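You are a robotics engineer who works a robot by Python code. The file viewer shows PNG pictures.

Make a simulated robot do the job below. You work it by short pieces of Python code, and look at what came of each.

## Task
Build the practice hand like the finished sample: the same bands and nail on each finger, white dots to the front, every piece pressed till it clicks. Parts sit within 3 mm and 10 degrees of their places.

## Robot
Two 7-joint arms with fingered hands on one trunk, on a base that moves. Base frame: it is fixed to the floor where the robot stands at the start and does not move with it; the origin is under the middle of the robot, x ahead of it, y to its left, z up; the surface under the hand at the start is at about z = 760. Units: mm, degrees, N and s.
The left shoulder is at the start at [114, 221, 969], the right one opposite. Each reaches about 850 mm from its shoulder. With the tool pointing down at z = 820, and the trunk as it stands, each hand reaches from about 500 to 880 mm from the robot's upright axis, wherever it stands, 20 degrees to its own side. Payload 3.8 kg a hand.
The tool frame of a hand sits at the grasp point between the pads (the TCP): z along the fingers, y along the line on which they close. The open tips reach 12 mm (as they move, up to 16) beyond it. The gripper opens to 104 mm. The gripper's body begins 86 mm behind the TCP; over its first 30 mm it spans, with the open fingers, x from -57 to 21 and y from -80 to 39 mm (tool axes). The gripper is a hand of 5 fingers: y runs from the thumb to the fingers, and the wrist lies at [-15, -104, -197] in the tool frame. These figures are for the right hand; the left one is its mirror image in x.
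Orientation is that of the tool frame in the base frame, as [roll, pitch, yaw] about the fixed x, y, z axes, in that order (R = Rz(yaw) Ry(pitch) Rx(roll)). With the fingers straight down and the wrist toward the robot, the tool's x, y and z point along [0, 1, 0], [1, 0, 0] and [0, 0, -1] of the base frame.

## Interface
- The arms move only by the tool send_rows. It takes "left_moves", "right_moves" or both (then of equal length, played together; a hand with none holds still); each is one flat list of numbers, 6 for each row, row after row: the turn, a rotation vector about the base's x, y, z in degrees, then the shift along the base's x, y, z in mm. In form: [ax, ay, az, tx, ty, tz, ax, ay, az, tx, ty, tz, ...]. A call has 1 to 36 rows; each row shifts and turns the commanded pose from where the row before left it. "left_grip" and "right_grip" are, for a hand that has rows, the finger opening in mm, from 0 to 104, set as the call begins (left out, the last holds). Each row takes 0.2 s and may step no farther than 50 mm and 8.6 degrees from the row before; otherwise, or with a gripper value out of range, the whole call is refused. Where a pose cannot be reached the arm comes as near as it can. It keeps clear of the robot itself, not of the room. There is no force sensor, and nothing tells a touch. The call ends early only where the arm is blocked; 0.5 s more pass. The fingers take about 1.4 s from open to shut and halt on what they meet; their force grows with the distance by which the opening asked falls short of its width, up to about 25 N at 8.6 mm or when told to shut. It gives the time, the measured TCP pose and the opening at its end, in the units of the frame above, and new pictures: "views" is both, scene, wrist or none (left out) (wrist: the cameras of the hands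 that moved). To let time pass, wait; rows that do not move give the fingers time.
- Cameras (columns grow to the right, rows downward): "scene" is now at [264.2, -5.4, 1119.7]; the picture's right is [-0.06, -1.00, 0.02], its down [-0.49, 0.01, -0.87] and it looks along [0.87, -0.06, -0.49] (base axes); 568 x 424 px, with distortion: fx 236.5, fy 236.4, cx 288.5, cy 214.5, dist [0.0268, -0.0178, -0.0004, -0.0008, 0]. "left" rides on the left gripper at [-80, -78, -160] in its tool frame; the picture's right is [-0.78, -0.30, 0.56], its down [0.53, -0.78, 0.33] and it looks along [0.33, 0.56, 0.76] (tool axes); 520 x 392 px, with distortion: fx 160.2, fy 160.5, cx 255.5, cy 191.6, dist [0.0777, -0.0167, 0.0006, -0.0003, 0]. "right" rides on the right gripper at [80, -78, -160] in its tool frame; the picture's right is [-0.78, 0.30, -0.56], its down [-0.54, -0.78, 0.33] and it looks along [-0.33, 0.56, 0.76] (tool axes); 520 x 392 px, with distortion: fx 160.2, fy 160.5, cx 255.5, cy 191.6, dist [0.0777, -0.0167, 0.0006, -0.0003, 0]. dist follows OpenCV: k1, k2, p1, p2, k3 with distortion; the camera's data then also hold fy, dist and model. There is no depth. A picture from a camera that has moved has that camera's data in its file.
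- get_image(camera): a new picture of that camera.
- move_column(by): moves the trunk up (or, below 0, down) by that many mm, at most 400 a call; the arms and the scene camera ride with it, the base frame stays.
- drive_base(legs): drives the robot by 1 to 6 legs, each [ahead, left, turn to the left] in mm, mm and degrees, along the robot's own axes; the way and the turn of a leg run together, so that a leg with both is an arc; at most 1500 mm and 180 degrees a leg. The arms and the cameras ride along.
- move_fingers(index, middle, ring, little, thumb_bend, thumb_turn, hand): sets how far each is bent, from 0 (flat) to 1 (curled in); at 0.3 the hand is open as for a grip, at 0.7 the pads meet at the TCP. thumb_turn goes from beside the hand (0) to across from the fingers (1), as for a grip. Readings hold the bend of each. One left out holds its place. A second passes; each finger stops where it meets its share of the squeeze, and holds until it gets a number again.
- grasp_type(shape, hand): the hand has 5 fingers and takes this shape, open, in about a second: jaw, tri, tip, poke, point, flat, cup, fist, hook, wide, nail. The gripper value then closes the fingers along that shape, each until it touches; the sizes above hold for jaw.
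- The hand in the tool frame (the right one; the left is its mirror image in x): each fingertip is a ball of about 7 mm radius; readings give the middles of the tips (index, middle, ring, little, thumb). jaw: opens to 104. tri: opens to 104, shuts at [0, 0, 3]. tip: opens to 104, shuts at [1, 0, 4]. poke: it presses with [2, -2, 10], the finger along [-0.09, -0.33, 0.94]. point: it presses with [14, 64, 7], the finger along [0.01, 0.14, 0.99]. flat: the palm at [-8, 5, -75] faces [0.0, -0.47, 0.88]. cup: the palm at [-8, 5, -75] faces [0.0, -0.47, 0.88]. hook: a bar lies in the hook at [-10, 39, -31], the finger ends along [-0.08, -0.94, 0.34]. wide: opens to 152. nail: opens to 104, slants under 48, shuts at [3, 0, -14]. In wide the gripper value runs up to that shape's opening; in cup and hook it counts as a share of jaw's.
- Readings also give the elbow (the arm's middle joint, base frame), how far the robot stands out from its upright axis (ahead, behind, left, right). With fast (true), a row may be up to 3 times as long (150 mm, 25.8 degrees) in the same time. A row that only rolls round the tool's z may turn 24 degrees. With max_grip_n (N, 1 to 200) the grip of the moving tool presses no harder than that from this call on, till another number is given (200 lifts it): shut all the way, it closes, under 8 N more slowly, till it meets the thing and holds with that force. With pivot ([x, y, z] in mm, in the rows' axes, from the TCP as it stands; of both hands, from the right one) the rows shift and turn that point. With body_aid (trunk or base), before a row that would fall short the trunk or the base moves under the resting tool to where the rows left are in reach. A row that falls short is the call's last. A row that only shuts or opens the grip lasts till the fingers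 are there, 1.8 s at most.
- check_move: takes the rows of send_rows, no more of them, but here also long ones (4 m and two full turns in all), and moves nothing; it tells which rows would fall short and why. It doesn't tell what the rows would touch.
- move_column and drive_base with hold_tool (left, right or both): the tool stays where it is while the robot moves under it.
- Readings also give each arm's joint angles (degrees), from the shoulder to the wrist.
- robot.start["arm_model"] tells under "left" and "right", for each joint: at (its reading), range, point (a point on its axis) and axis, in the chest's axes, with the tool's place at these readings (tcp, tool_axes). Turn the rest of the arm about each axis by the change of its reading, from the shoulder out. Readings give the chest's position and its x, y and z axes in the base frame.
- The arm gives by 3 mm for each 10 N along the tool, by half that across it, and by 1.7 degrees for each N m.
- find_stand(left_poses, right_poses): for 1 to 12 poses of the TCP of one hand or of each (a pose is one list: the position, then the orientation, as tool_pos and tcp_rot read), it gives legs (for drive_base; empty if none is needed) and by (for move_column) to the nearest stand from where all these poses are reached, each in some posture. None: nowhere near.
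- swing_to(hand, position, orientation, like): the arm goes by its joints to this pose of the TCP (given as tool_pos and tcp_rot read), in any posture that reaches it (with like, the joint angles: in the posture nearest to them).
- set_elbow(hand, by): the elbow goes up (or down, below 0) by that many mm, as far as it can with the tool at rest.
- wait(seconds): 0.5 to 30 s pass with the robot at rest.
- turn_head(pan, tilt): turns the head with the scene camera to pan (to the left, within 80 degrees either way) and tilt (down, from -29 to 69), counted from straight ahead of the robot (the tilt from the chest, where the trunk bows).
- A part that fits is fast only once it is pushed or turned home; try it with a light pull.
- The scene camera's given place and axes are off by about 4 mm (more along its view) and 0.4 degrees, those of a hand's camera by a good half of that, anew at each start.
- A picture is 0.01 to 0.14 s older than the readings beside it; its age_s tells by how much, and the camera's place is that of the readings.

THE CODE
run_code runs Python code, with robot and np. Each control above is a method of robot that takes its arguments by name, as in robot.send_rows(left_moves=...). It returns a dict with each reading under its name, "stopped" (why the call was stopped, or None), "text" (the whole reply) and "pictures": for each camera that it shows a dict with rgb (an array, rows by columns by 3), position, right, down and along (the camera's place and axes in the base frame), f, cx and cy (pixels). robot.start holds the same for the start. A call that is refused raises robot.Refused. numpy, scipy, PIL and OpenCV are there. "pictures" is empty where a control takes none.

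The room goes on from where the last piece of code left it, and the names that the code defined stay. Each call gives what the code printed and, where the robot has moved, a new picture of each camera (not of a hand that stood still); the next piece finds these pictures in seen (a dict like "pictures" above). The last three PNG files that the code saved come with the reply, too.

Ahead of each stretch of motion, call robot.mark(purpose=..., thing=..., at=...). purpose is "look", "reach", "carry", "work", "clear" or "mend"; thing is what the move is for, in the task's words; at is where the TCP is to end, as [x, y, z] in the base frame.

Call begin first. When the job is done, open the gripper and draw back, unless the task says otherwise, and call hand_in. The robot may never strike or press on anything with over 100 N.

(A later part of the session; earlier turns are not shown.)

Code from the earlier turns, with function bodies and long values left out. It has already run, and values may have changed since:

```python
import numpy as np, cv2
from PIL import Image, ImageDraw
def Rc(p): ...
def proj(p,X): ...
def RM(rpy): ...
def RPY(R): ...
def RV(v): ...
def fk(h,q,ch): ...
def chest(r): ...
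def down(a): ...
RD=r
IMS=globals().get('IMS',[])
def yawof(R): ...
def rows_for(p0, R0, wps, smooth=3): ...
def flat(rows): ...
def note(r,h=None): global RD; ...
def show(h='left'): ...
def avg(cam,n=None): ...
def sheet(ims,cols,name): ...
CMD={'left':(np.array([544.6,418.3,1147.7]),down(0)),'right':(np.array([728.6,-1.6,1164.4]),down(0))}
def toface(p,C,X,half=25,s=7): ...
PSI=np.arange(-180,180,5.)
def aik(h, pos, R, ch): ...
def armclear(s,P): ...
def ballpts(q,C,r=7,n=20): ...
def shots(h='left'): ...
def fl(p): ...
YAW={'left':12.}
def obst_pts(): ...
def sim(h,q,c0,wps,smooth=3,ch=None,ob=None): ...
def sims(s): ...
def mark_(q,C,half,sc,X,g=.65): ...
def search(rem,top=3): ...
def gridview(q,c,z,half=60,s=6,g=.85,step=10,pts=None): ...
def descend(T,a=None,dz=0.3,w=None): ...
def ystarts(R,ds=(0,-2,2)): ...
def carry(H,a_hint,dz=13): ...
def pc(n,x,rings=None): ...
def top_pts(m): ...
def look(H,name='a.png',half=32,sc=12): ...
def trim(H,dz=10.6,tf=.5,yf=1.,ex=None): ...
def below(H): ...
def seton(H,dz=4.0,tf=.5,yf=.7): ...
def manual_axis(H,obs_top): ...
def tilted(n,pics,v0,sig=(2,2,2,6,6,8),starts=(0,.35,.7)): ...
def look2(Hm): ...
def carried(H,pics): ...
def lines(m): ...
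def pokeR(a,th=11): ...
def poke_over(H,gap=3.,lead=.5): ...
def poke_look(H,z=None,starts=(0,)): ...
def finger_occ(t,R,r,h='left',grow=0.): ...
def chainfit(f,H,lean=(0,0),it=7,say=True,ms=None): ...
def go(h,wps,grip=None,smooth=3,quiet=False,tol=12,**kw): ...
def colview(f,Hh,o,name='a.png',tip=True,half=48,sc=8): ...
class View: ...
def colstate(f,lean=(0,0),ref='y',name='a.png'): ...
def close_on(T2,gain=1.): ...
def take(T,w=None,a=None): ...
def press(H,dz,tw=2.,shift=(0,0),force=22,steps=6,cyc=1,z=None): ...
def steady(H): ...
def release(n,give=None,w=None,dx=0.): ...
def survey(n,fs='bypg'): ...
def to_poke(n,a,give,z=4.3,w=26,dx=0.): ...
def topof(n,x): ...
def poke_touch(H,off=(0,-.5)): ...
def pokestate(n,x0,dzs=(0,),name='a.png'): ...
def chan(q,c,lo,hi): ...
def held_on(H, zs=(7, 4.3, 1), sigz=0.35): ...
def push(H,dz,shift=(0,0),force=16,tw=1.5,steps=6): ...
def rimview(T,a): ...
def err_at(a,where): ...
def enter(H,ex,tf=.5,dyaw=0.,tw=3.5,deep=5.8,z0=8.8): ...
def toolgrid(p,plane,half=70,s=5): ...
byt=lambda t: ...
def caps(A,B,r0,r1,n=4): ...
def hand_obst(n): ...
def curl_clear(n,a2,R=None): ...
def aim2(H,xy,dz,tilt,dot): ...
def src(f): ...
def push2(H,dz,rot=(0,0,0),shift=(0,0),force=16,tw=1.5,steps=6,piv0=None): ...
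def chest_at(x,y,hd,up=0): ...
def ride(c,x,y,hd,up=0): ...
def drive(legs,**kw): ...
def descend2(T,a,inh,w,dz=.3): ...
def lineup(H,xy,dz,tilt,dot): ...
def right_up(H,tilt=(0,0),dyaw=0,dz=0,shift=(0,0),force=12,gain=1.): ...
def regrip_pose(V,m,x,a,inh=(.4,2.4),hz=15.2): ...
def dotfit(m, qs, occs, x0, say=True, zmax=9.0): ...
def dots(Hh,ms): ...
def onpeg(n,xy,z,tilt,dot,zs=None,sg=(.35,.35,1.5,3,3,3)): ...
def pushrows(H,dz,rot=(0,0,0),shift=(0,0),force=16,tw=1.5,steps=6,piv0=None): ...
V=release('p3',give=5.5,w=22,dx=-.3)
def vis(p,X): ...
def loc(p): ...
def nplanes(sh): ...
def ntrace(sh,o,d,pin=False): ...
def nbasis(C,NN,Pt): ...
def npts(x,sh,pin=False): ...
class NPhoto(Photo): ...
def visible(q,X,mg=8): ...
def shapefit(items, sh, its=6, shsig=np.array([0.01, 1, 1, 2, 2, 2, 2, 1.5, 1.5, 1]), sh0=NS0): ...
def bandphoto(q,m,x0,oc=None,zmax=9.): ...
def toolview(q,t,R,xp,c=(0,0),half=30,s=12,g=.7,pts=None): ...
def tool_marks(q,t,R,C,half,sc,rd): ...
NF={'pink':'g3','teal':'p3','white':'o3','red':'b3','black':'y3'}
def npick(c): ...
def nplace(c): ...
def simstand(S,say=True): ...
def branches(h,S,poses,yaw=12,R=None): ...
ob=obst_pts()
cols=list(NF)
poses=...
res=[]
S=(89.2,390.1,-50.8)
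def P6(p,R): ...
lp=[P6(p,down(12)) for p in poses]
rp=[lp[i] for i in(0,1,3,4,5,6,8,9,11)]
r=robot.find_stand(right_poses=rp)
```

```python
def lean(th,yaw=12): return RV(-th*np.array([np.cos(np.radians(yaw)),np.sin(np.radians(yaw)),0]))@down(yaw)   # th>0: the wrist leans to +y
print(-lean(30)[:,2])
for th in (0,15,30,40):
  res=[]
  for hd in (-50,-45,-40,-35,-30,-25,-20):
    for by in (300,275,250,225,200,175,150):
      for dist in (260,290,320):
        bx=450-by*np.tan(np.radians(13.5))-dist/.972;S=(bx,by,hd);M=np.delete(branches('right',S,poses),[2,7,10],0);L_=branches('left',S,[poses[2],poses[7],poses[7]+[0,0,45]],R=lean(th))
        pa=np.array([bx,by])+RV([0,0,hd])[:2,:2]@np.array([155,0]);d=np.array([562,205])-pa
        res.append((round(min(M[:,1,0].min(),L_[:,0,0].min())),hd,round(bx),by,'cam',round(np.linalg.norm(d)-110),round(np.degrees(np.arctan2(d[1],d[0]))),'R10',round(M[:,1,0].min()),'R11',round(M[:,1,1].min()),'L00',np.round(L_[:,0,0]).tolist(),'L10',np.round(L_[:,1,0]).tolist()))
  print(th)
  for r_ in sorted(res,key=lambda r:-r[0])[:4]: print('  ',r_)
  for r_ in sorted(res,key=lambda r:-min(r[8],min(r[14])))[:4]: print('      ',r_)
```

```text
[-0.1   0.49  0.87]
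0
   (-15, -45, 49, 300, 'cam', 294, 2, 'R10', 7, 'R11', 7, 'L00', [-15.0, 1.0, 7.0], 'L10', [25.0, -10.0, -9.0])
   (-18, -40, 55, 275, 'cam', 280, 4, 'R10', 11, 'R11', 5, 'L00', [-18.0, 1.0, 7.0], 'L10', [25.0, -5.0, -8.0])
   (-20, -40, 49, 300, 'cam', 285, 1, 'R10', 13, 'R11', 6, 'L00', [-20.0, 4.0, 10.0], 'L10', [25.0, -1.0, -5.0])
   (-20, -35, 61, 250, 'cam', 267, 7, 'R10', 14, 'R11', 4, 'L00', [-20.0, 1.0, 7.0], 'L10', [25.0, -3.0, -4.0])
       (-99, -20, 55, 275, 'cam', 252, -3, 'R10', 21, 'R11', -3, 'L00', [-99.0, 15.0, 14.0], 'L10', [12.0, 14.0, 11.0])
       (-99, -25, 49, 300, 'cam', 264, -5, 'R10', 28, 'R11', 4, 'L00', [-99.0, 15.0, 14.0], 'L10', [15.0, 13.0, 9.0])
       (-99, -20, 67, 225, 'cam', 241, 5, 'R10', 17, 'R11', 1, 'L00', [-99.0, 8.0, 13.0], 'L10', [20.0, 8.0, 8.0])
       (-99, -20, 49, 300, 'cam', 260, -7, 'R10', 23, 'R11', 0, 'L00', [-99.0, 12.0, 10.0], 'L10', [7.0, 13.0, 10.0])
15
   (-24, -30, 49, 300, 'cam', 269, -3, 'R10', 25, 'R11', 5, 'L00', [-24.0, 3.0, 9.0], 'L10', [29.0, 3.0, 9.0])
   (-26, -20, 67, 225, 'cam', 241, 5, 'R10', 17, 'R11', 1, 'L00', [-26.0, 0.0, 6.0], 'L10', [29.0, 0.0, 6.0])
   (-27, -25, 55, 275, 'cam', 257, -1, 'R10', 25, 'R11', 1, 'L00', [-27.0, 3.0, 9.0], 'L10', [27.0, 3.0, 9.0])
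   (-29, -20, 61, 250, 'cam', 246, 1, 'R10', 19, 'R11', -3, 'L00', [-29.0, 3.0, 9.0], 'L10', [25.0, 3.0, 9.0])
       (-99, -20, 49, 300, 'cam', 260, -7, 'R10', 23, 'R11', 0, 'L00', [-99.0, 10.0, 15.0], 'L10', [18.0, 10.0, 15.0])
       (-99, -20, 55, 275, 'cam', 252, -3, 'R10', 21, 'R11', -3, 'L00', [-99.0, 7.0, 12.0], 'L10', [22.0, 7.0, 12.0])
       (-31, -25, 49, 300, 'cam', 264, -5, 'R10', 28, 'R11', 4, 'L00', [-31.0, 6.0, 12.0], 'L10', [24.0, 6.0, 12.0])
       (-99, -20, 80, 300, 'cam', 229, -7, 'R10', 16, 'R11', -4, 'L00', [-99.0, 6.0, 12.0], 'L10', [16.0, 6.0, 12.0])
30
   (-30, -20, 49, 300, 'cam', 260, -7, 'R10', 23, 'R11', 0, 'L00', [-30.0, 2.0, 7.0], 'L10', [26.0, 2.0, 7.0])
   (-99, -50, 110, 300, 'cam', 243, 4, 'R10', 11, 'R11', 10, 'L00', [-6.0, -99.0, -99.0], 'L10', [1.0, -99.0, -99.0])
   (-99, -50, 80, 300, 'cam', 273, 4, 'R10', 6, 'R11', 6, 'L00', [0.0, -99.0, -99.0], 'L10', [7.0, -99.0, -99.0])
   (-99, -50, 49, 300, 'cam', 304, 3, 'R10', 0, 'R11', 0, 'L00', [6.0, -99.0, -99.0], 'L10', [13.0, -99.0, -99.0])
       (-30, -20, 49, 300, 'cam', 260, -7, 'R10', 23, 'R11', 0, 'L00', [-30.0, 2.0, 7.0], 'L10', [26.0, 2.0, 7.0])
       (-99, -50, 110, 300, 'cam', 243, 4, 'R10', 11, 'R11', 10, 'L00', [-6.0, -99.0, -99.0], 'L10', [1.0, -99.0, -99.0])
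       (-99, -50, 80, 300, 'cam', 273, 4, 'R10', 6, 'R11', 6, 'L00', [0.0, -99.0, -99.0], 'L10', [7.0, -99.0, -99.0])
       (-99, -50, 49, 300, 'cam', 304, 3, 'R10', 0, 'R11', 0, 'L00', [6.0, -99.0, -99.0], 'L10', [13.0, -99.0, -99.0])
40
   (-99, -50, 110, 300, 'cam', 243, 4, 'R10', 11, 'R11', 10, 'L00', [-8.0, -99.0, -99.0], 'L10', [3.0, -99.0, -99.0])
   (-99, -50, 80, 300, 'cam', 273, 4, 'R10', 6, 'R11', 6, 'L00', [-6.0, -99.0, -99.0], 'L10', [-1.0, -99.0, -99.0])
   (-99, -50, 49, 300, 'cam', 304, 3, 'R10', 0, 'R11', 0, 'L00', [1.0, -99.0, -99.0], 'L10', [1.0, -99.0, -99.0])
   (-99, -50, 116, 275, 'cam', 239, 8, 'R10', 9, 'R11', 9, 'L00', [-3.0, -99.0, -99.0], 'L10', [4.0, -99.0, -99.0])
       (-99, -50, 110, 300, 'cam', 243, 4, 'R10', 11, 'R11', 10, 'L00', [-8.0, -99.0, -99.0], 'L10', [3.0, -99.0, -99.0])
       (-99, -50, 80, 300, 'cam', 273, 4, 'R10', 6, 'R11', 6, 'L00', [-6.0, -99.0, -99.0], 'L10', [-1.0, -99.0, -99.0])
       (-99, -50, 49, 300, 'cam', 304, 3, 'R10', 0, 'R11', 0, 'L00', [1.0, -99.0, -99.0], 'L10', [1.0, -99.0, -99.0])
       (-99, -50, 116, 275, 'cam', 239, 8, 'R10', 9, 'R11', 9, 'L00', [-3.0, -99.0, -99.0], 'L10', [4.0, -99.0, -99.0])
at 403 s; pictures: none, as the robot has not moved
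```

```python
def psirange(h,S,P,R,i,j,mgn=3):
    s=aik(h,P,R,chest_at(*S))
    if s is None: return 'out'
    ok=(s['E'][:,2]>880)&(armclear(s,ob)>20)&(s['mg'][i,j]>mgn)&(abs(PSI)<140)
    if not ok.any(): return 'none'
    b=np.where(ok,s['mg'][i,j],-99).argmax();return 'psi %d..%d best %d q %s E %s'%(PSI[ok].min(),PSI[ok].max(),PSI[b],np.round(s['q'][i,j,b]).astype(int),np.round(s['E'][b]).astype(int))
names=['pick '+c for c in cols]+['place '+c for c in cols]+['over thumb','over little']
for h,S,i,j in(('left',(45,0,0),1,0),('right',(75,270,-24),1,0)):
    print(h,S)
    for nme,P in zip(names,poses): print('  ',nme,psirange(h,S,P,down(12),i,j))
S=(75,270,-24)
for k_ in(2,7): print('left',names[k_],psirange('left',S,poses[k_],lean(5),1,0))
```

```text
left (45, 0, 0)
   pick pink psi 25..110 best 80 q [121  -5 -94  88  64 -95 104] E [ 439  165 1021]
   pick teal psi 35..100 best 55 q [ 149   24 -117  126   77  -75  114] E [ 381  313 1135]
   pick white psi 25..100 best 60 q [ 140   12 -109  113   77  -82  113] E [ 414  255 1107]
   pick red psi 25..105 best 65 q [ 134    7 -104  105   74  -86  111] E [ 427  227 1083]
   pick black psi 40..120 best 85 q [117 -12 -90  78  60 -97 100] E [ 432  129 1003]
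   place pink psi 70..100 best 80 q [151  51 -94 115  88 -94  73] E [ 315  430 1103]
   place teal psi 75..100 best 85 q [150  54 -89 113  89 -98  68] E [ 306  439 1097]
   place white psi 90..115 best 90 q [ 153   75 -103  128   82  -89   63] E [ 236  495 1037]
   place red psi 85..105 best 90 q [152  63 -91 117  89 -98  63] E [ 274  468 1077]
   place black psi 80..100 best 90 q [ 148   58  -85  113   88 -101   65] E [ 298  451 1085]
   over thumb psi 90..105 best 95 q [ 157   64  -90  110   91 -102   55] E [ 265  468 1086]
   over little psi 75..95 best 80 q [156  47 -92 104  93 -99  67] E [ 313  411 1131]
right (75, 270, -24)
   pick pink psi 60..115 best 85 q [ 124   60 -101  102   92  -52    7] E [ 139 -263 1007]
   pick teal psi 45..110 best 65 q [ 147   44 -122  124   79  -44   50] E [ 185 -224 1095]
   pick white psi 55..115 best 75 q [ 138   54 -115  118   84  -47   32] E [ 156 -250 1051]
   pick red psi 55..115 best 80 q [ 132   57 -108  113   86  -50   23] E [ 147 -258 1029]
   pick black psi 60..120 best 90 q [116  60 -91  96  93 -56  -1] E [ 141 -264  988]
   place pink psi 45..130 best 85 q [133  18 -76  98  87 -82  48] E [ 296 -142 1089]
   place teal psi 45..125 best 80 q [139  14 -77  94  91 -82  49] E [ 296 -121 1116]
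   place white psi 40..130 best 70 q [139   6 -86 101  86 -73  65] E [ 319  -81 1114]
   place red psi 45..120 best 80 q [138   7 -74  93  88 -85  54] E [ 316  -89 1114]
   place black psi 45..120 best 80 q [140  10 -75  92  91 -84  51] E [ 305 -102 1120]
   over thumb psi 45..115 best 75 q [145   1 -73  83  93 -87  52] E [ 309  -53 1146]
   over little psi 50..120 best 85 q [140  14 -72  87  92 -87  42] E [ 293 -121 1120]
left pick white psi 20..65 best 65 q [ 131   -3 -105   85   78  -93  124] E [ 498  275 1066]
left place white psi 70..80 best 75 q [ 155   60  -98  138   90 -104  110] E [ 477  593 1090]
at 403 s; pictures: none, as the robot has not moved
```

```python
def win(h,S,P,R,i,j):
    s=aik(h,P,R,chest_at(*S))
    if s is None: return (0,-99)
    g=(s['E'][:,2]>890)&(armclear(s,ob)>25)&(PSI>-20)&(PSI<140);m=np.where(g,s['mg'][i,j],-99);return (int((m>3).sum()*5),int(round(m.max())))
res=[];resA=[]
for hd in range(-90,21,5):
  for by in range(400,-101,-25):
    for dist in (270,300,330,360,400,450):
        bx=450-by*np.tan(np.radians(13.5))-dist/.972;S=(round(bx),by,hd)
        pa=np.array([bx,by])+RV([0,0,hd])[:2,:2]@np.array([155,0]);d=nplace('white')[:2]-pa;cam=(round(np.linalg.norm(d)-110),round(np.degrees(np.arctan2(d[1],d[0]))))
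        if hd>=-45:
            w=[win('left',S,P,lean(4),1,0) for P in(poses[2],poses[7],poses[7]+[0,0,40])];res.append((min(x[1] for x in w),S,cam,w))
        if hd<=-30 and by>=100:
            w=[win('left',S,P,lean(4),0,0) for P in(poses[2],poses[7],poses[7]+[0,0,40])];resA.append((w[0][1],S,cam,w))
for r_ in sorted([r for r in res if r[2][0]<330],key=lambda r:-r[0])[:12]: print(r_)
print()
for r_ in sorted(resA,key=lambda r:-r[0])[:6]: print(r_)
for r_ in sorted(resA,key=lambda r:-min(x[1] for x in r[3]))[:6]: print('  ',r_)
```

```text
(28, (50, -50, 15), (326, 38), [(90, 31), (65, 28), (55, 31)])
(27, (44, -25, 15), (316, 35), [(95, 27), (65, 28), (60, 30)])
(26, (50, -50, 20), (321, 37), [(95, 26), (70, 32), (70, 33)])
(24, (38, 0, 10), (312, 34), [(95, 28), (60, 24), (50, 28)])
(24, (44, -25, 10), (321, 37), [(90, 32), (55, 24), (50, 28)])
(23, (32, 25, 10), (304, 30), [(100, 23), (55, 25), (55, 27)])
(23, (92, -50, 20), (289, 40), [(85, 27), (65, 23), (55, 28)])
(23, (98, -75, 20), (301, 43), [(85, 26), (60, 23), (55, 28)])
(22, (14, 100, 0), (296, 23), [(100, 22), (45, 22), (45, 23)])
(22, (26, 50, 5), (302, 28), [(100, 25), (55, 22), (45, 25)])
(22, (38, 0, 15), (307, 32), [(100, 22), (65, 29), (60, 29)])
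(22, (86, -25, 20), (278, 37), [(90, 22), (65, 24), (55, 28)])

(34, (-109, 400, -90), (542, 1), [(85, 34), (5, 4), (10, 5)])
(33, (-103, 375, -90), (537, 4), [(85, 33), (0, 1), (0, 2)])
(33, (-109, 400, -85), (528, 1), [(70, 33), (25, 8), (20, 9)])
(33, (-103, 375, -85), (523, 4), [(70, 33), (10, 6), (10, 7)])
(33, (-97, 350, -85), (520, 6), [(80, 33), (5, 4), (5, 5)])
(32, (-91, 325, -85), (517, 8), [(80, 32), (0, 1), (0, 2)])
   (21, (-109, 400, -70), (489, 1), [(50, 21), (50, 21), (45, 19)])
   (25, (-103, 375, -70), (484, 3), [(50, 25), (45, 18), (45, 18)])
   (18, (-103, 375, -65), (471, 2), [(45, 18), (55, 20), (45, 22)])
   (22, (-97, 350, -65), (466, 5), [(50, 22), (50, 18), (45, 19)])
   (19, (-91, 325, -60), (450, 7), [(45, 19), (50, 17), (45, 21)])
   (29, (-109, 400, -75), (502, 1), [(60, 29), (45, 18), (40, 16)])
at 403 s; pictures: none, as the robot has not moved
```

```python
res=[]
for hd in (0,4,8,12,16,20):
  for by in range(25,-126,-25):
    for dist in (310,330,350,370,390,420):
        bx=450-by*np.tan(np.radians(13.5))-dist/.972;S=(round(bx),by,hd)
        pa=np.array([bx,by])+RV([0,0,hd])[:2,:2]@np.array([155,0]);d=np.array([562,205])-pa;cam=(round(np.linalg.norm(d)-110),round(np.degrees(np.arctan2(d[1],d[0]))))
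        w=[win('left',S,P,down(12),1,0) for P in poses];res.append((min(x[1] for x in w),min(x[0] for x in w),S,cam,[x[1] for x in w],[x[0] for x in w]))
for r_ in sorted(res,key=lambda r:-(r[0]+r[1]/5-r[3][0]/12))[:14]: print(r_)
```

```text
(14, 50, (48, -125, 16), (355, 38), [21, 20, 29, 34, 14, 28, 26, 34, 26, 26, 22, 22], [100, 80, 85, 90, 95, 60, 55, 60, 55, 50, 50, 50])
(16, 40, (48, -125, 12), (359, 39), [26, 16, 25, 30, 19, 25, 25, 30, 26, 23, 21, 20], [100, 75, 85, 85, 100, 55, 50, 50, 45, 45, 40, 45])
(13, 40, (79, -125, 16), (331, 41), [22, 13, 22, 28, 15, 26, 24, 27, 25, 23, 20, 20], [95, 75, 85, 85, 95, 50, 45, 55, 45, 45, 40, 40])
(11, 40, (99, -125, 20), (311, 41), [18, 13, 22, 28, 11, 28, 24, 27, 25, 25, 22, 22], [95, 75, 85, 85, 85, 55, 50, 55, 45, 45, 40, 45])
(13, 35, (73, -100, 12), (324, 39), [22, 13, 23, 29, 15, 25, 22, 24, 23, 21, 18, 19], [90, 75, 85, 85, 95, 45, 40, 50, 40, 40, 35, 35])
(14, 40, (42, -100, 12), (348, 37), [21, 19, 29, 33, 14, 27, 23, 30, 24, 24, 20, 21], [100, 80, 85, 90, 95, 55, 50, 55, 45, 45, 40, 45])
(11, 35, (93, -100, 16), (303, 39), [18, 12, 23, 29, 11, 25, 22, 23, 23, 23, 20, 20], [90, 75, 85, 85, 85, 45, 40, 55, 40, 45, 35, 40])
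(10, 50, (79, -125, 20), (327, 39), [17, 17, 26, 30, 10, 29, 25, 30, 27, 26, 24, 23], [95, 80, 85, 85, 80, 60, 55, 60, 55, 55, 50, 50])
(15, 30, (30, -50, 4), (340, 33), [22, 18, 30, 33, 15, 23, 19, 23, 19, 20, 15, 18], [105, 80, 85, 90, 95, 45, 40, 45, 35, 35, 30, 35])
(15, 35, (42, -100, 8), (353, 38), [26, 15, 25, 31, 20, 23, 23, 27, 24, 20, 19, 18], [100, 75, 85, 90, 100, 45, 40, 45, 40, 35, 35, 40])
(15, 30, (36, -75, 8), (343, 35), [22, 19, 29, 34, 15, 25, 21, 26, 22, 22, 17, 20], [105, 80, 85, 90, 95, 45, 40, 50, 45, 40, 30, 40])
(9, 40, (120, -125, 20), (296, 43), [18, 9, 18, 24, 11, 27, 23, 23, 24, 24, 19, 21], [85, 75, 80, 80, 85, 50, 45, 55, 45, 40, 40, 45])
(11, 30, (87, -75, 12), (297, 37), [17, 12, 24, 30, 11, 22, 21, 19, 21, 20, 17, 18], [90, 70, 80, 80, 85, 40, 40, 45, 35, 35, 30, 35])
(11, 25, (81, -50, 8), (292, 36), [18, 13, 25, 30, 11, 20, 20, 16, 19, 18, 14, 15], [90, 70, 75, 75, 75, 40, 35, 40, 30, 30, 25, 30])
at 403 s; pictures: none, as the robot has not moved
```

```python
pr=avg('right',4);pl=V.pics[0];ps=V.pics[1]
def floor(q,z,c,half=600,s=.6):
    return gridview(q,c,z,int(half),1,step=100).resize((int(2*half*s),)*2)
sheet([floor(pr,760,(450,-150)),floor(pr,0,(450,-150)),floor(pl,250,(200,200)),floor(ps,0,(650,-350))],2,'a.png')
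Image.fromarray(robot.start['pictures']['scene']['rgb']).resize((1136,848)).save('b.png')
```

```text
at 403 s; pictures: a.png, b.png
```

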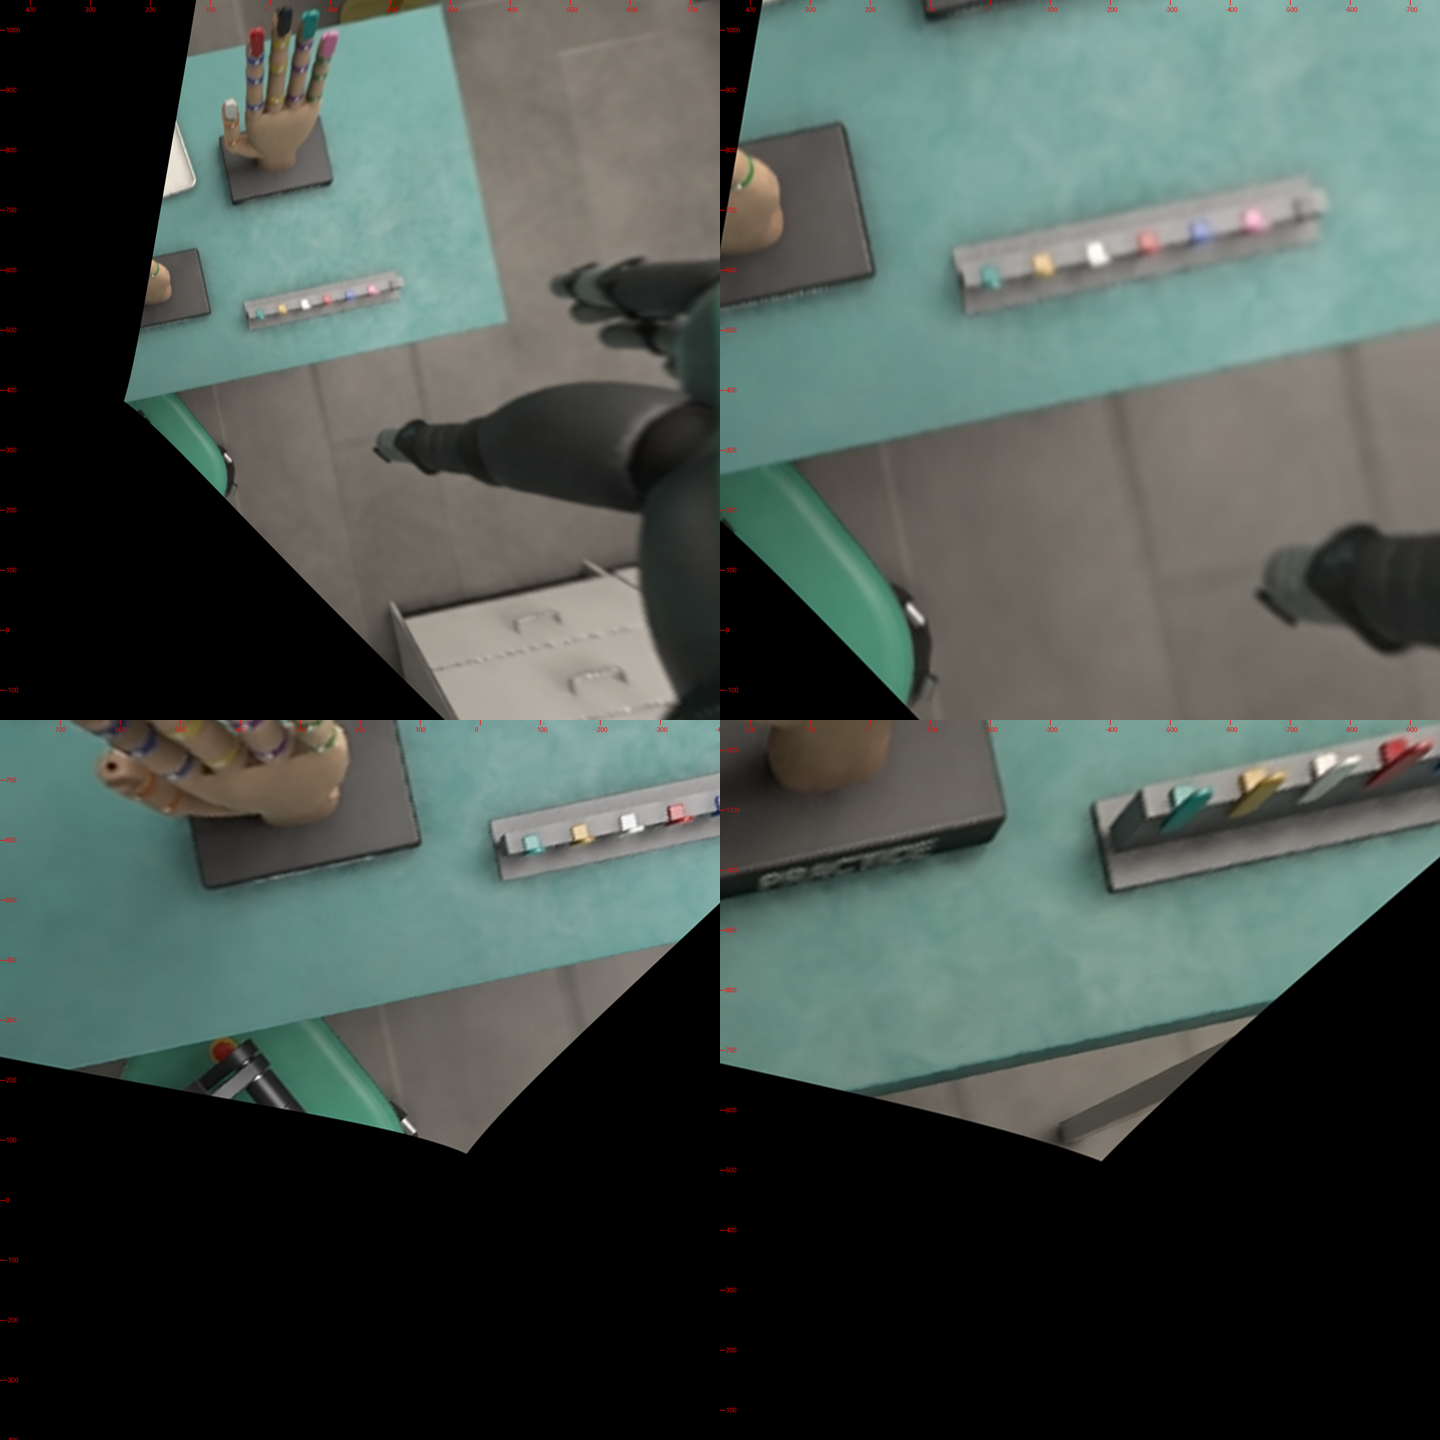

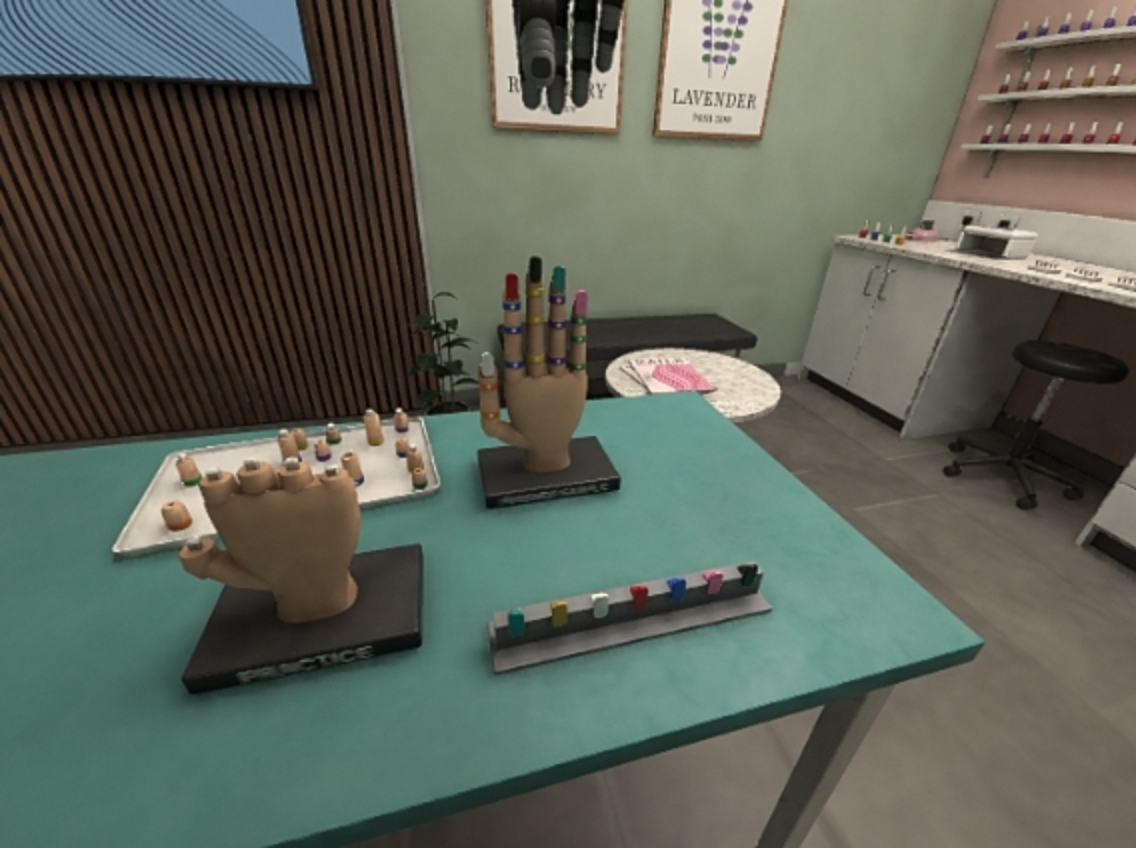

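```python
S=(72,-85,11);ch=chest_at(*S);q0=np.array(RD['left_joint angles'])
HP=np.array([[0,0,12],[0,40,0],[0,-40,0],[45,20,-35],[-24,-60,-60],[58,40,-86],[-24,40,-86],[58,-80,-116],[-80,-78,-160],[-100,-98,-180.]])
def swingsim(h,q0,q1,ch,say=True):
    P=[];cl=[];hc=[]
    for f in np.linspace(0,1,21):
        p,R,pts,axs=fk(h,q0+(q1-q0)*f,ch);X=p+HP@R.T;P.append(p)
        hc.append(min(np.linalg.norm(X[:,None]-ob[None],axis=2).min()-20,X[:,2].min()-800));cl.append((armclear(dict(E=pts[3][None],W=pts[5],S=pts[1]),ob)[0],pts[3][2]))
    P=np.array(P);cl=np.array(cl);d=P[-1]-P[0];t=np.clip((P-P[0])@d/(d@d),0,1);dev=np.linalg.norm(P-P[0]-t[:,None]*d,axis=1).max()
    if say: print('   hand clearance %.0f arm %.0f elbow z %.0f dev %.0f'%(min(hc),cl[:,0].min(),cl[:,1].min(),dev),np.round(P[::4]).astype(int).tolist())
    return P
def bestq(h,P,R,ch,i,j,psi=None):
    s=aik(h,P,R,ch);ok=(s['E'][:,2]>890)&(armclear(s,ob)>25)&(PSI>-20)&(PSI<140);b=np.where(ok,s['mg'][i,j],-99).argmax() if psi is None else abs(PSI-psi).argmin();return s['q'][i,j,b],s['mg'][i,j,b],PSI[b]
c=ride(CMD['left'],*S);print(c[0],yawof(c[1]))
for tgt in ([480,240,1090],[470,120,1060],[500,30,1000],[530,-50,900],[545,-50,840]):
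    q1,m_,ps_=bestq('left',np.array(tgt,float),down(12),ch,1,0);print(tgt,np.round(q1),round(m_),ps_);swingsim('left',q0,q1,ch)
```

```text
[ 478.76  236.02 1058.24] 56.802155065328996
[480, 240, 1090] [ 155.   65.  -81.  111.   98. -103.   49.] 12 100.0
   hand clearance 61 arm 230 elbow z 996 dev 172 [[481, 236, 1059], [424, 348, 1083], [401, 390, 1058], [429, 364, 1040], [466, 298, 1056], [480, 240, 1090]]
[470, 120, 1060] [ 155.   51.  -80.  119.  101. -101.   70.] 14 80.0
   hand clearance 33 arm 230 elbow z 988 dev 141 [[481, 236, 1059], [428, 340, 1072], [420, 357, 1043], [454, 293, 1034], [475, 192, 1051], [470, 120, 1060]]
[500, 30, 1000] [150.  36. -85. 120.  94. -96.  85.] 19 70.0
   hand clearance -0 arm 181 elbow z 971 dev 134 [[481, 236, 1059], [438, 346, 1058], [451, 347, 1017], [499, 247, 1009], [512, 110, 1019], [500, 30, 1000]]
[530, -50, 900] [144.  19. -95. 117.  83. -87.  99.] 26 65.0
   hand clearance -7 arm 99 elbow z 944 dev 144 [[481, 236, 1059], [452, 358, 1039], [489, 342, 976], [551, 198, 960], [550, 23, 955], [530, -50, 900]]
[545, -50, 840] [ 139.   18. -101.  118.   76.  -82.  103.] 26 65.0
   hand clearance -17 arm 57 elbow z 935 dev 159 [[481, 236, 1059], [458, 364, 1027], [500, 346, 949], [567, 191, 920], [565, 11, 903], [545, -50, 840]]
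at 403 s; pictures: none, as the robot has not moved
```

```python
def headR(ch,pan,tilt): return ch[1]@RV([0,0,pan])@RV([0,tilt,0])
smp=[(chest(robot.start),robot.start['head pan, tilt'],robot.start['pictures']['scene'])]+[(chest(IMS[i]['read']),IMS[i]['read']['head pan, tilt'],IMS[i]) for i in (1,4,5,275)]
A=[];b=[]
for c_,pt,p in smp:
    Rh=headR(c_,*pt);print(pt,np.round(Rh.T@Rc(p).T,3).ravel());A.append(np.c_[c_[1],c_[1]@RV([0,0,pt[0]]),Rh]);b.append(p['position']-c_[0])
A=np.vstack(A);b=np.hstack(b);hs=np.linalg.solve(A.T@A+1e-3*np.eye(9),A.T@b);print(np.abs(A@hs-b).max());R0h=headR(smp[0][0],*smp[0][1]).T@Rc(smp[0][2]).T
def fakecam(ch,pan,tilt):
    q=dict(IMS[275]);Rh=headR(ch,pan,tilt);q['position']=ch[0]+np.c_[ch[1],ch[1]@RV([0,0,pan]),Rh]@hs;q['right'],q['down'],q['along']=(Rh@R0h).T;return q
X=np.array([nplace('white'),nplace('black')+[0,0,40],nplace('pink'),npick('black')-[0,0,30],npick('white')-[0,0,30],npick('teal')-[0,0,30],[510,110,777],[490,270,777]])
for pan,tilt in((5,14),(10,14),(15,14),(10,20),(15,20),(20,20),(30,10)):
    q=fakecam(ch,pan,tilt);print(pan,tilt,np.round(q['position']),np.round(proj(q,X)).astype(int).tolist())
```

```text
[-3.4, 7.8] [-0.  0.  1. -1. -0. -0.  0. -1.  0.]
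[35.1, 14.0] [-0. -0.  1. -1.  0. -0. -0. -1. -0.]
[80.1, 30.0] [-0. -0.  1. -1.  0. -0. -0. -1. -0.]
[46.1, 14.0] [-0. -0.  1. -1.  0. -0. -0. -1. -0.]
[46.1, 14.0] [-0. -0.  1. -1.  0. -0. -0. -1. -0.]
0.6003192152398071
5 14 [ 321.  -30. 1116.] [[141, 205], [140, 98], [202, 164], [446, 323], [346, 319], [299, 317], [242, 311], [149, 300]]
10 14 [ 318.  -23. 1117.] [[173, 202], [176, 100], [231, 163], [480, 334], [371, 323], [322, 318], [266, 309], [178, 294]]
15 14 [ 315.  -15. 1117.] [[203, 201], [209, 102], [259, 163], [519, 347], [398, 329], [346, 321], [289, 308], [205, 289]]
10 20 [ 315.  -23. 1108.] [[171, 171], [168, 57], [229, 129], [474, 299], [369, 289], [321, 284], [266, 276], [180, 262]]
15 20 [ 311.  -16. 1108.] [[201, 170], [203, 60], [258, 129], [510, 311], [394, 294], [344, 287], [289, 275], [206, 258]]
20 20 [ 308.   -8. 1109.] [[229, 169], [236, 62], [287, 129], [551, 326], [422, 301], [369, 291], [311, 276], [231, 255]]
30 10 [ 304.    6. 1127.] [[282, 219], [298, 130], [341, 185], [620, 402], [503, 387], [433, 365], [363, 338], [276, 303]]
at 403 s; pictures: none, as the robot has not moved
```

```python
x0,y0,h0=RD['robot x, y, heading'];Rz=RV([0,0,h0])
CMD['right']=(np.array(RD['right_tool_pos']),RM(RD['right_tcp_rot']))
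tr=np.r_[x0,y0,0]+Rz@np.array([400,-420,1150.]);tl=CMD['left'][0]+Rz@np.array([-15,0,52.])
rr_,ppr,rrr=rows_for(*CMD['right'],[(tr,CMD['right'][1],45)],3);N=len(rr_)
f=np.cumsum(np.linalg.norm(rr_[:,3:],axis=1));f/=f[-1];df=np.diff(np.r_[0,f]);rl_=np.c_[np.zeros((N,3)),df[:,None]*(tl-CMD['left'][0])]
print(N,tr,robot.check_move(left_moves=flat(rl_),right_moves=flat(rr_))['text'])
print(sims(sim('right',RD['right_joint angles'],CMD['right'],[(tr,CMD['right'][1],45)],3)))
```

```text
13 [  16.44 -185.33 1150.  ] right hand would fall short: row 13 (row 13: joint 1, 6 at its end (1 is at the shoulder); short by 8.0 mm and 0.0 degrees; another posture of the arm reaches the last pose; with body_aid the robot looks for a place from which the rows are in reach)
left fingertips at the last pose, as now bent (base frame): [[573.0, 183.0, 1106.0], [574.0, 201.0, 1106.0], [551.0, 219.0, 1165.0], [551.0, 231.0, 1172.0], [537.0, 195.0, 1107.0]]
right fingertips at the last pose, as now bent (base frame): [[58.0, -225.0, 1147.0], [46.0, -236.0, 1146.0], [33.0, -247.0, 1150.0], [20.0, -255.0, 1169.0], [-20.0, -138.0, 1148.0]]
arm clearance 386, ik err 12.7, lowest elbow 1048, margin 2, max step 9, q end [ 168.   79.  -83.   95.  -83.  113. -161.] elbow [-205.  -44. 1048.]
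at 403 s; pictures: scene
```

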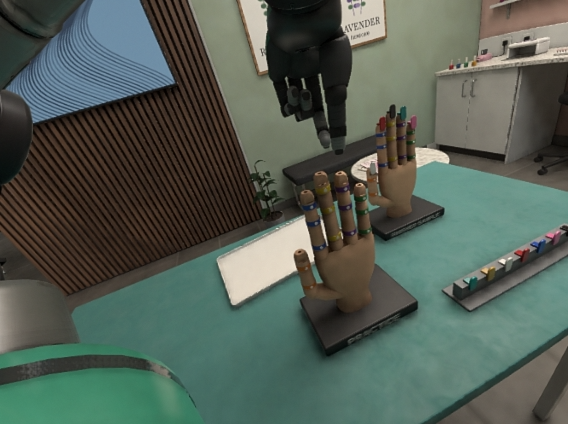

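```python
tr=np.r_[x0,y0,0]+Rz@np.array([470,-450,1100.])
rr_,ppr,rrr=rows_for(*CMD['right'],[(tr,CMD['right'][1],45)],3);N=len(rr_)
f=np.cumsum(np.linalg.norm(rr_[:,3:],axis=1));f/=f[-1];df=np.diff(np.r_[0,f]);rl_=np.c_[np.zeros((N,3)),df[:,None]*(tl-CMD['left'][0])]
t=robot.check_move(left_moves=flat(rl_),right_moves=flat(rr_))['text'];print(t[:200])
assert 'short' not in t
robot.mark(purpose="clear",thing="make room for the nails",at=fl(tl))
r=robot.send_rows(left_moves=flat(rl_),right_moves=flat(rr_));CMD['left']=(tl,CMD['left'][1]);CMD['right']=(tr,CMD['right'][1]);note(r);show('left');show('right')
S=(72,-85,11);x0,y0,h0=RD['robot x, y, heading'];tn=S[2]-h0;dW=np.array([S[0]-x0,S[1]-y0,0]);dl=RV([0,0,-h0-tn/2])@dW*np.radians(tn/2)/np.sin(np.radians(tn/2));print(dl,tn)
robot.mark(purpose="reach",thing="pink nail",at=fl(npick('pink')))
r=drive([[round(dl[0]),round(dl[1]),round(tn,1)]])
```

```text
every row is in reach
left fingertips at the last pose, as now bent (base frame): [[573.0, 183.0, 1106.0], [574.0, 201.0, 1106.0], [551.0, 219.0, 1165.0], [551.0, 231.0, 1172.0], [537.0, 195.0, 1107.0
left t 405.6 pos [ 555.7  194.  1109.9] yaw -5.1 err [ 0.95 -0.94 -0.34] rot [ 0.3  -0.03 -0.1 ] open 21.5 stopped None
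   q [11.2, 135.3, 56.8, 105.7, 108.2, -108.0, 86.6] elbow [506.7, 520.2, 1194.4] chest [134.3, 335.5, 988.6]
   tips [[-9.1, 17.6, 4.1], [9.2, 17.6, 3.7], [24.5, -6.3, -55.0], [37.6, -7.2, -62.0], [1.3, -18.6, 2.7]] [0.62, 0.62, 0.95, 0.96, 0.62, 1.0]
right t 405.6 pos [  37.1 -257.1 1097.3] yaw -50.9 err [-0.33  1.44 -2.7 ] rot [ 0.05 -0.22  0.1 ] open 103.8 stopped None
   q [137.5, 77.6, -61.2, 91.0, -92.0, 108.5, -167.6] elbow [-187.4, -67.9, 1027.2] chest [134.3, 335.5, 988.6]
   tips [[5.7, 57.9, 3.2], [-11.3, 59.1, 4.2], [-28.3, 58.9, 0.2], [-42.8, 57.5, -18.4], [-0.8, -59.4, 1.9]] [0.3, 0.3, 0.3, 0.3, 0.3, 0.97]
[ 152.94 -475.26    0.  ] 61.8
base [65.9, -89.5, 10.2] stopped None chest [135.1, -77.3, 989.7]
   left err before [ 0.95 -0.94 -0.34] after [ 1.36  0.45 -1.44] rot [ 0.22  0.33 -0.  ]
   right err before [-0.33  1.44 -2.7 ] after [-1.46  0.76 -2.4 ] rot [ 0.02 -0.1   0.1 ]
at 409 s; pictures: scene, right, left
```

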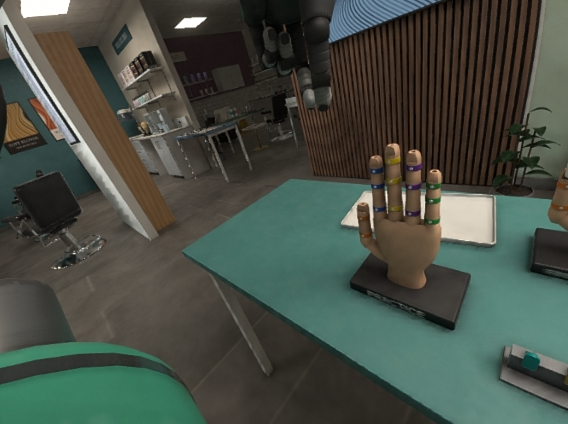

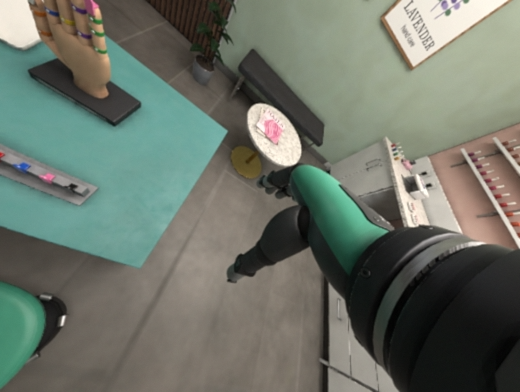

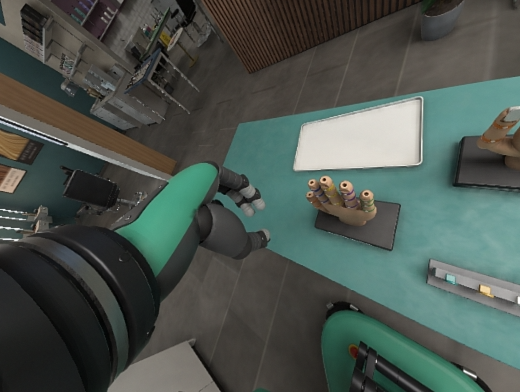

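```python
r=robot.turn_head(pan=6,tilt=14);note(r)
ch=chest(RD);q0=np.array(RD['left_joint angles']);print(q0,RD['left_tool_pos'])
for tgt in ([470,130,1090],[480,100,1080],[490,60,1070],[470,60,1050]):
    q1,m_,ps_=bestq('left',np.array(tgt,float),down(12),ch,1,0);print(tgt,np.round(q1),round(m_),ps_);swingsim('left',q0,q1,ch)
```

```text
[  11.2  135.3   56.7  105.7  108.2 -107.9   86.6] [463.4, 224.1, 1108.8]
[470, 130, 1090] [ 154.   51.  -77.  114.  100. -105.   66.] 10 85.0
   hand clearance 51 arm 265 elbow z 993 dev 170 [[464, 224, 1112], [403, 342, 1119], [394, 374, 1078], [437, 319, 1059], [470, 215, 1075], [470, 130, 1090]]
[480, 100, 1080] [ 154.   46.  -79.  114.  100. -103.   70.] 12 80.0
   hand clearance 36 arm 250 elbow z 989 dev 167 [[464, 224, 1112], [406, 344, 1116], [404, 372, 1072], [452, 306, 1055], [483, 190, 1072], [480, 100, 1080]]
[490, 60, 1070] [ 153.   40.  -80.  112.   99. -102.   75.] 13 75.0
   hand clearance 22 arm 232 elbow z 983 dev 165 [[464, 224, 1112], [409, 347, 1113], [415, 370, 1066], [470, 289, 1052], [497, 157, 1070], [490, 60, 1070]]
[470, 60, 1050] [157.  43. -84. 119. 102. -99.  78.] 13 70.0
   hand clearance 35 arm 239 elbow z 987 dev 156 [[464, 224, 1112], [409, 342, 1111], [414, 357, 1065], [462, 272, 1052], [480, 142, 1063], [470, 60, 1050]]
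at 411 s; pictures: scene
```

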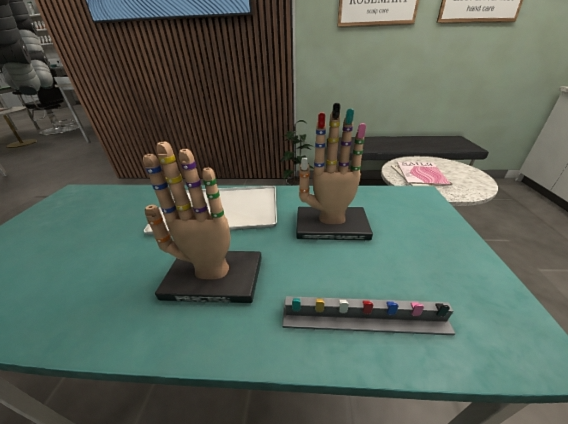

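```python
tgt=np.array([465,130,1100.]);q1,m_,ps_=bestq('left',tgt,down(12),ch,1,0);print(q1,m_);swingsim('left',q0,q1,ch)
r=robot.swing_to(hand='left',position=fl(tgt),orientation=[round(float(v),1) for v in RPY(down(12))],like=[round(float(v),1) for v in q1])
CMD['left']=(tgt,down(12));YAW['left']=12.;note(r,'left');show()
r=robot.grasp_type(shape='tip',hand='left');note(r,'left');show()
```

```text
[ 155.58   50.71  -77.07  112.69  101.38 -106.3    65.53] 8.701298663795242
   hand clearance 59 arm 273 elbow z 993 dev 171 [[464, 224, 1112], [402, 342, 1121], [392, 375, 1081], [434, 320, 1064], [466, 216, 1083], [465, 130, 1100]]
Traceback (most recent call last):
  File "code250", line 2, in <module>
    r=robot.swing_to(hand='left',position=fl(tgt),orientation=[round(float(v),1) for v in RPY(down(12))],like=[round(float(v),1) for v in q1])
Refused: it found no way there; nothing moved
at 411 s; pictures: scene
```

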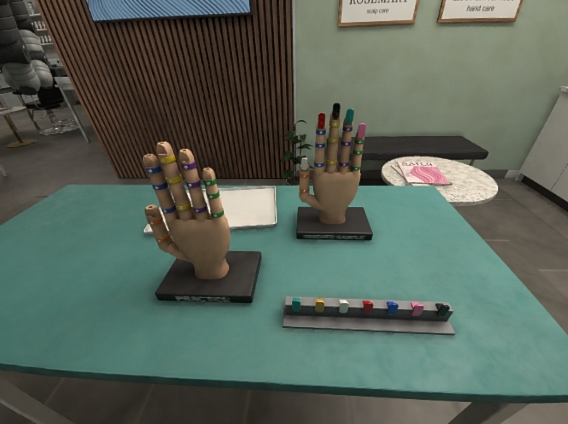

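```python
def swingok(q0,q1,ch,h='left'):
    hc=[];P=[]
    for f in np.linspace(0,1,31):
        p,R,pts,axs=fk(h,q0+(q1-q0)*f,ch);X=p+HP@R.T;P.append(p);hc.append(np.linalg.norm(X[:,None]-ob[None],axis=2).min()-20)
    P=np.array(P);d=P[-1]-P[0];t=np.clip((P-P[0])@d/(d@d),0,1);return round(min(hc)),round(np.linalg.norm(P-P[0]-t[:,None]*d,axis=1).max()),round(min(P[0,2],P[-1,2])-P[:,2].min())
cands=[]
for tgt in ([470,130,1085],[460,130,1065],[455,100,1050],[470,200,1080],[450,200,1050],[440,280,1050],[440,330,1030]):
    for psi in (70,80,90,100,110):
        q1,m_,ps_=bestq('left',np.array(tgt,float),down(12),ch,1,0,psi)
        if m_>7: o_=swingok(q0,q1,ch);cands.append((tgt,q1,o_));print(tgt,psi,np.round(q1),round(m_),o_)
```

```text
[470, 130, 1085] 80 [ 161.   52.  -85.  115.  103. -101.   66.] 9 (49, 169, 26)
[460, 130, 1065] 80 [ 160.   55.  -85.  120.  103. -100.   68.] 10 (49, 165, 13)
[455, 100, 1050] 80 [ 151.   50.  -76.  123.  100. -104.   75.] 11 (47, 159, 5)
[470, 200, 1080] 100 [ 146.   62.  -71.  115.   96. -107.   56.] 8 (54, 183, 30)
[450, 200, 1050] 100 [ 143.   67.  -69.  123.   97. -106.   59.] 9 (56, 176, 12)
[440, 280, 1050] 110 [ 147.   79.  -74.  120.   97. -104.   44.] 11 (84, 138, 12)
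at 411 s; pictures: none, as the robot has not moved
```

```python
done=False
for i in (1,0,5,4):
    tgt,q1,o_=cands[i];tgt=np.array(tgt,float)
    try:
        r=robot.swing_to(hand='left',position=fl(tgt),orientation=[round(float(v),1) for v in RPY(down(12))],like=[round(float(v),1) for v in q1]);done=True;break
    except robot.Refused as e: print(tgt,e)
if done:
    CMD['left']=(tgt,down(12));YAW['left']=12.;note(r,'left');show()
```

```text
[ 460.  130. 1065.] it found no way there; nothing moved
[ 470.  130. 1085.] it found no way there; nothing moved
left t 415.3 pos [ 440.3  280.2 1049.4] yaw 11.9 err [ 0.3  0.2 -0.6] rot [ 0.04  0.31 -0.1 ] open 21.5 stopped None
   q [137.5, 79.0, -66.0, 121.1, 95.1, -104.2, 43.7] elbow [147.1, 437.8, 1030.9] chest [130.9, -77.6, 997.9]
   tips [[-9.1, 17.6, 4.1], [9.2, 17.6, 3.7], [24.5, -6.3, -55.0], [37.6, -7.2, -62.0], [1.3, -18.6, 2.7]] [0.62, 0.62, 0.95, 0.96, 0.62, 1.0]
at 415 s; pictures: scene, left
```

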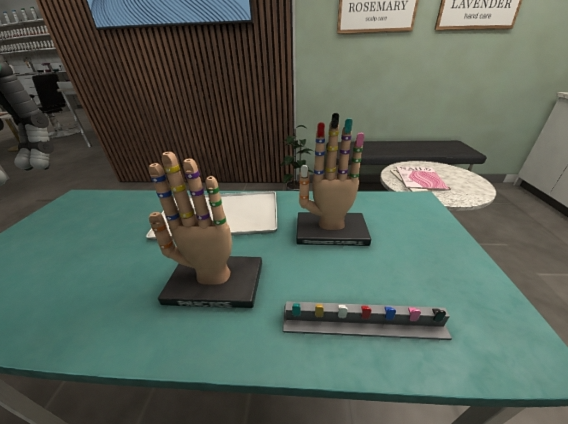

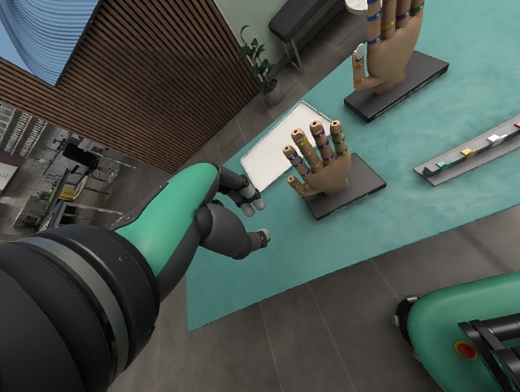

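```python
r=robot.grasp_type(shape='tip',hand='left');note(r,'left');show()
def chk_path(w,smooth=3):
    rows,pp,rr=rows_for(*CMD['left'],w,smooth);t=robot.check_move(left_moves=flat(rows[:36]))['text'];return len(rows),[l for l in t.split('\n') if 'fingertips' not in l],sims(sim('left',RD['left_joint angles'],CMD['left'],w,smooth))
D=down(12)
for c in ('pink','black'):
    g=npick(c);w=[(np.array([520,90,1050.]),D,48),(g+[0,0,70],D,48),(g,D,48)];print(c,chk_path(w,1))
    p=nplace(c);w2=w+[(g+[0,0,70],D,48),(np.array([555,90,1060.]),D,48),(np.r_[p[:2],1062],D,48),(p-[0,0,8],D,48)];print(c,chk_path(w2,1))
```

```text
left t 416.2 pos [ 439.8  280.2 1049.3] yaw 11.9 err [-0.2  0.2 -0.7] rot [ 0.06  0.22 -0.1 ] open 94.2 stopped None
   q [137.3, 79.0, -65.9, 121.2, 95.1, -104.1, 43.6] elbow [147.1, 437.8, 1030.9] chest [130.4, -77.6, 998.0]
   tips [[-0.5, 55.1, 3.8], [9.2, -4.7, -44.0], [24.5, -6.3, -55.0], [37.6, -7.2, -62.0], [-0.1, -58.2, 2.2]] [0.32, 0.91, 0.95, 0.96, 0.35, 0.98]
pink (13, ['every row is in reach'], 'arm clearance 90, ik err 0.0, lowest elbow 1032, margin 10, max step 8, q end [123.  -1. -96.  99.  65. -89. 103.] elbow [ 415.  161. 1046.]')
pink (23, ['every row is in reach'], 'arm clearance 91, ik err 0.0, lowest elbow 1032, margin 10, max step 9, q end [131.  53. -78. 114.  80. -94.  62.] elbow [ 273.  390. 1063.]')
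black (13, ['every row is in reach'], 'arm clearance 100, ik err 0.0, lowest elbow 1032, margin 10, max step 9, q end [123.  -8. -97.  90.  67. -88. 102.] elbow [ 415.  125. 1046.]')
black (25, ['every row is in reach'], 'arm clearance 101, ik err 0.0, lowest elbow 1032, margin 10, max step 9, q end [134.  58. -75. 110.  84. -97.  53.] elbow [ 248.  403. 1064.]')
at 417 s; pictures: scene, left
```

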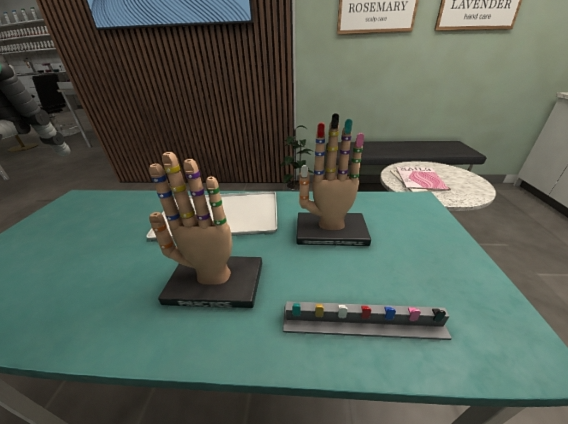

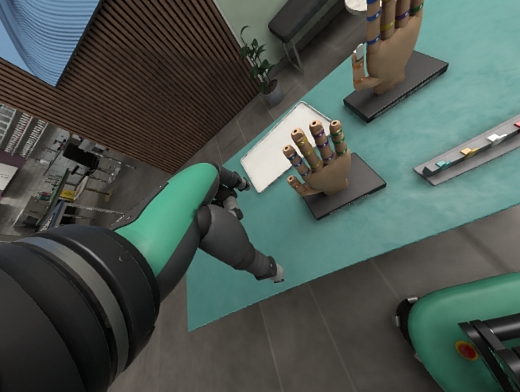

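```python
robot.mark(purpose="reach",thing="pink nail",at=fl(npick('pink')))
go('left',[(np.array([462,228,1050.]),D,12)],grip=3,smooth=3)
V0=View(shots(),'g3');rd=V0.pics[0]['read']
def tool_marks(q,t,R,C,half,sc,rd):
    T_=np.array(rd['left_fingertips']);im=mark_(q,C,half,sc,np.vstack([ballpts(q,t+R@x) for x in T_[[0,4]]]));d=ImageDraw.Draw(im)
    for z in (8,12,16):
        for (x,y) in toface(q,C,t+np.array([[0,dy,z] for dy in np.arange(-20,21,5)])@R.T,half,sc): d.ellipse((x-1.5,y-1.5,x+1.5,y+1.5),fill={8:(0,255,0),12:(255,255,0),16:(0,255,255)}[z])
    return im
sheet([tool_marks(q,V0.t,V0.R,V0.t+[0,0,6],32,12,rd) for q in V0.Q],2,'a.png')
```

```text
left t 419.4 pos [ 461.1  228.6 1050.1] yaw 11.9 err [-0.9  0.6  0.1] rot [ 0.06  0.22 -0.1 ] open 76.0 stopped None
   q [136.5, 69.6, -66.0, 121.4, 93.4, -104.8, 52.7] elbow [190.2, 427.5, 1052.5] chest [131.1, -77.4, 997.1]
   tips [[0.5, 52.3, 3.9], [8.8, -4.3, -47.5], [24.5, -6.3, -55.0], [37.6, -7.2, -62.0], [0.1, -32.9, 2.4]] [0.34, 0.93, 0.95, 0.96, 0.48, 1.0]
   tool-cmd [-1.23 -0.05 -1.63]
at 423 s; pictures: scene, left, a.png
```

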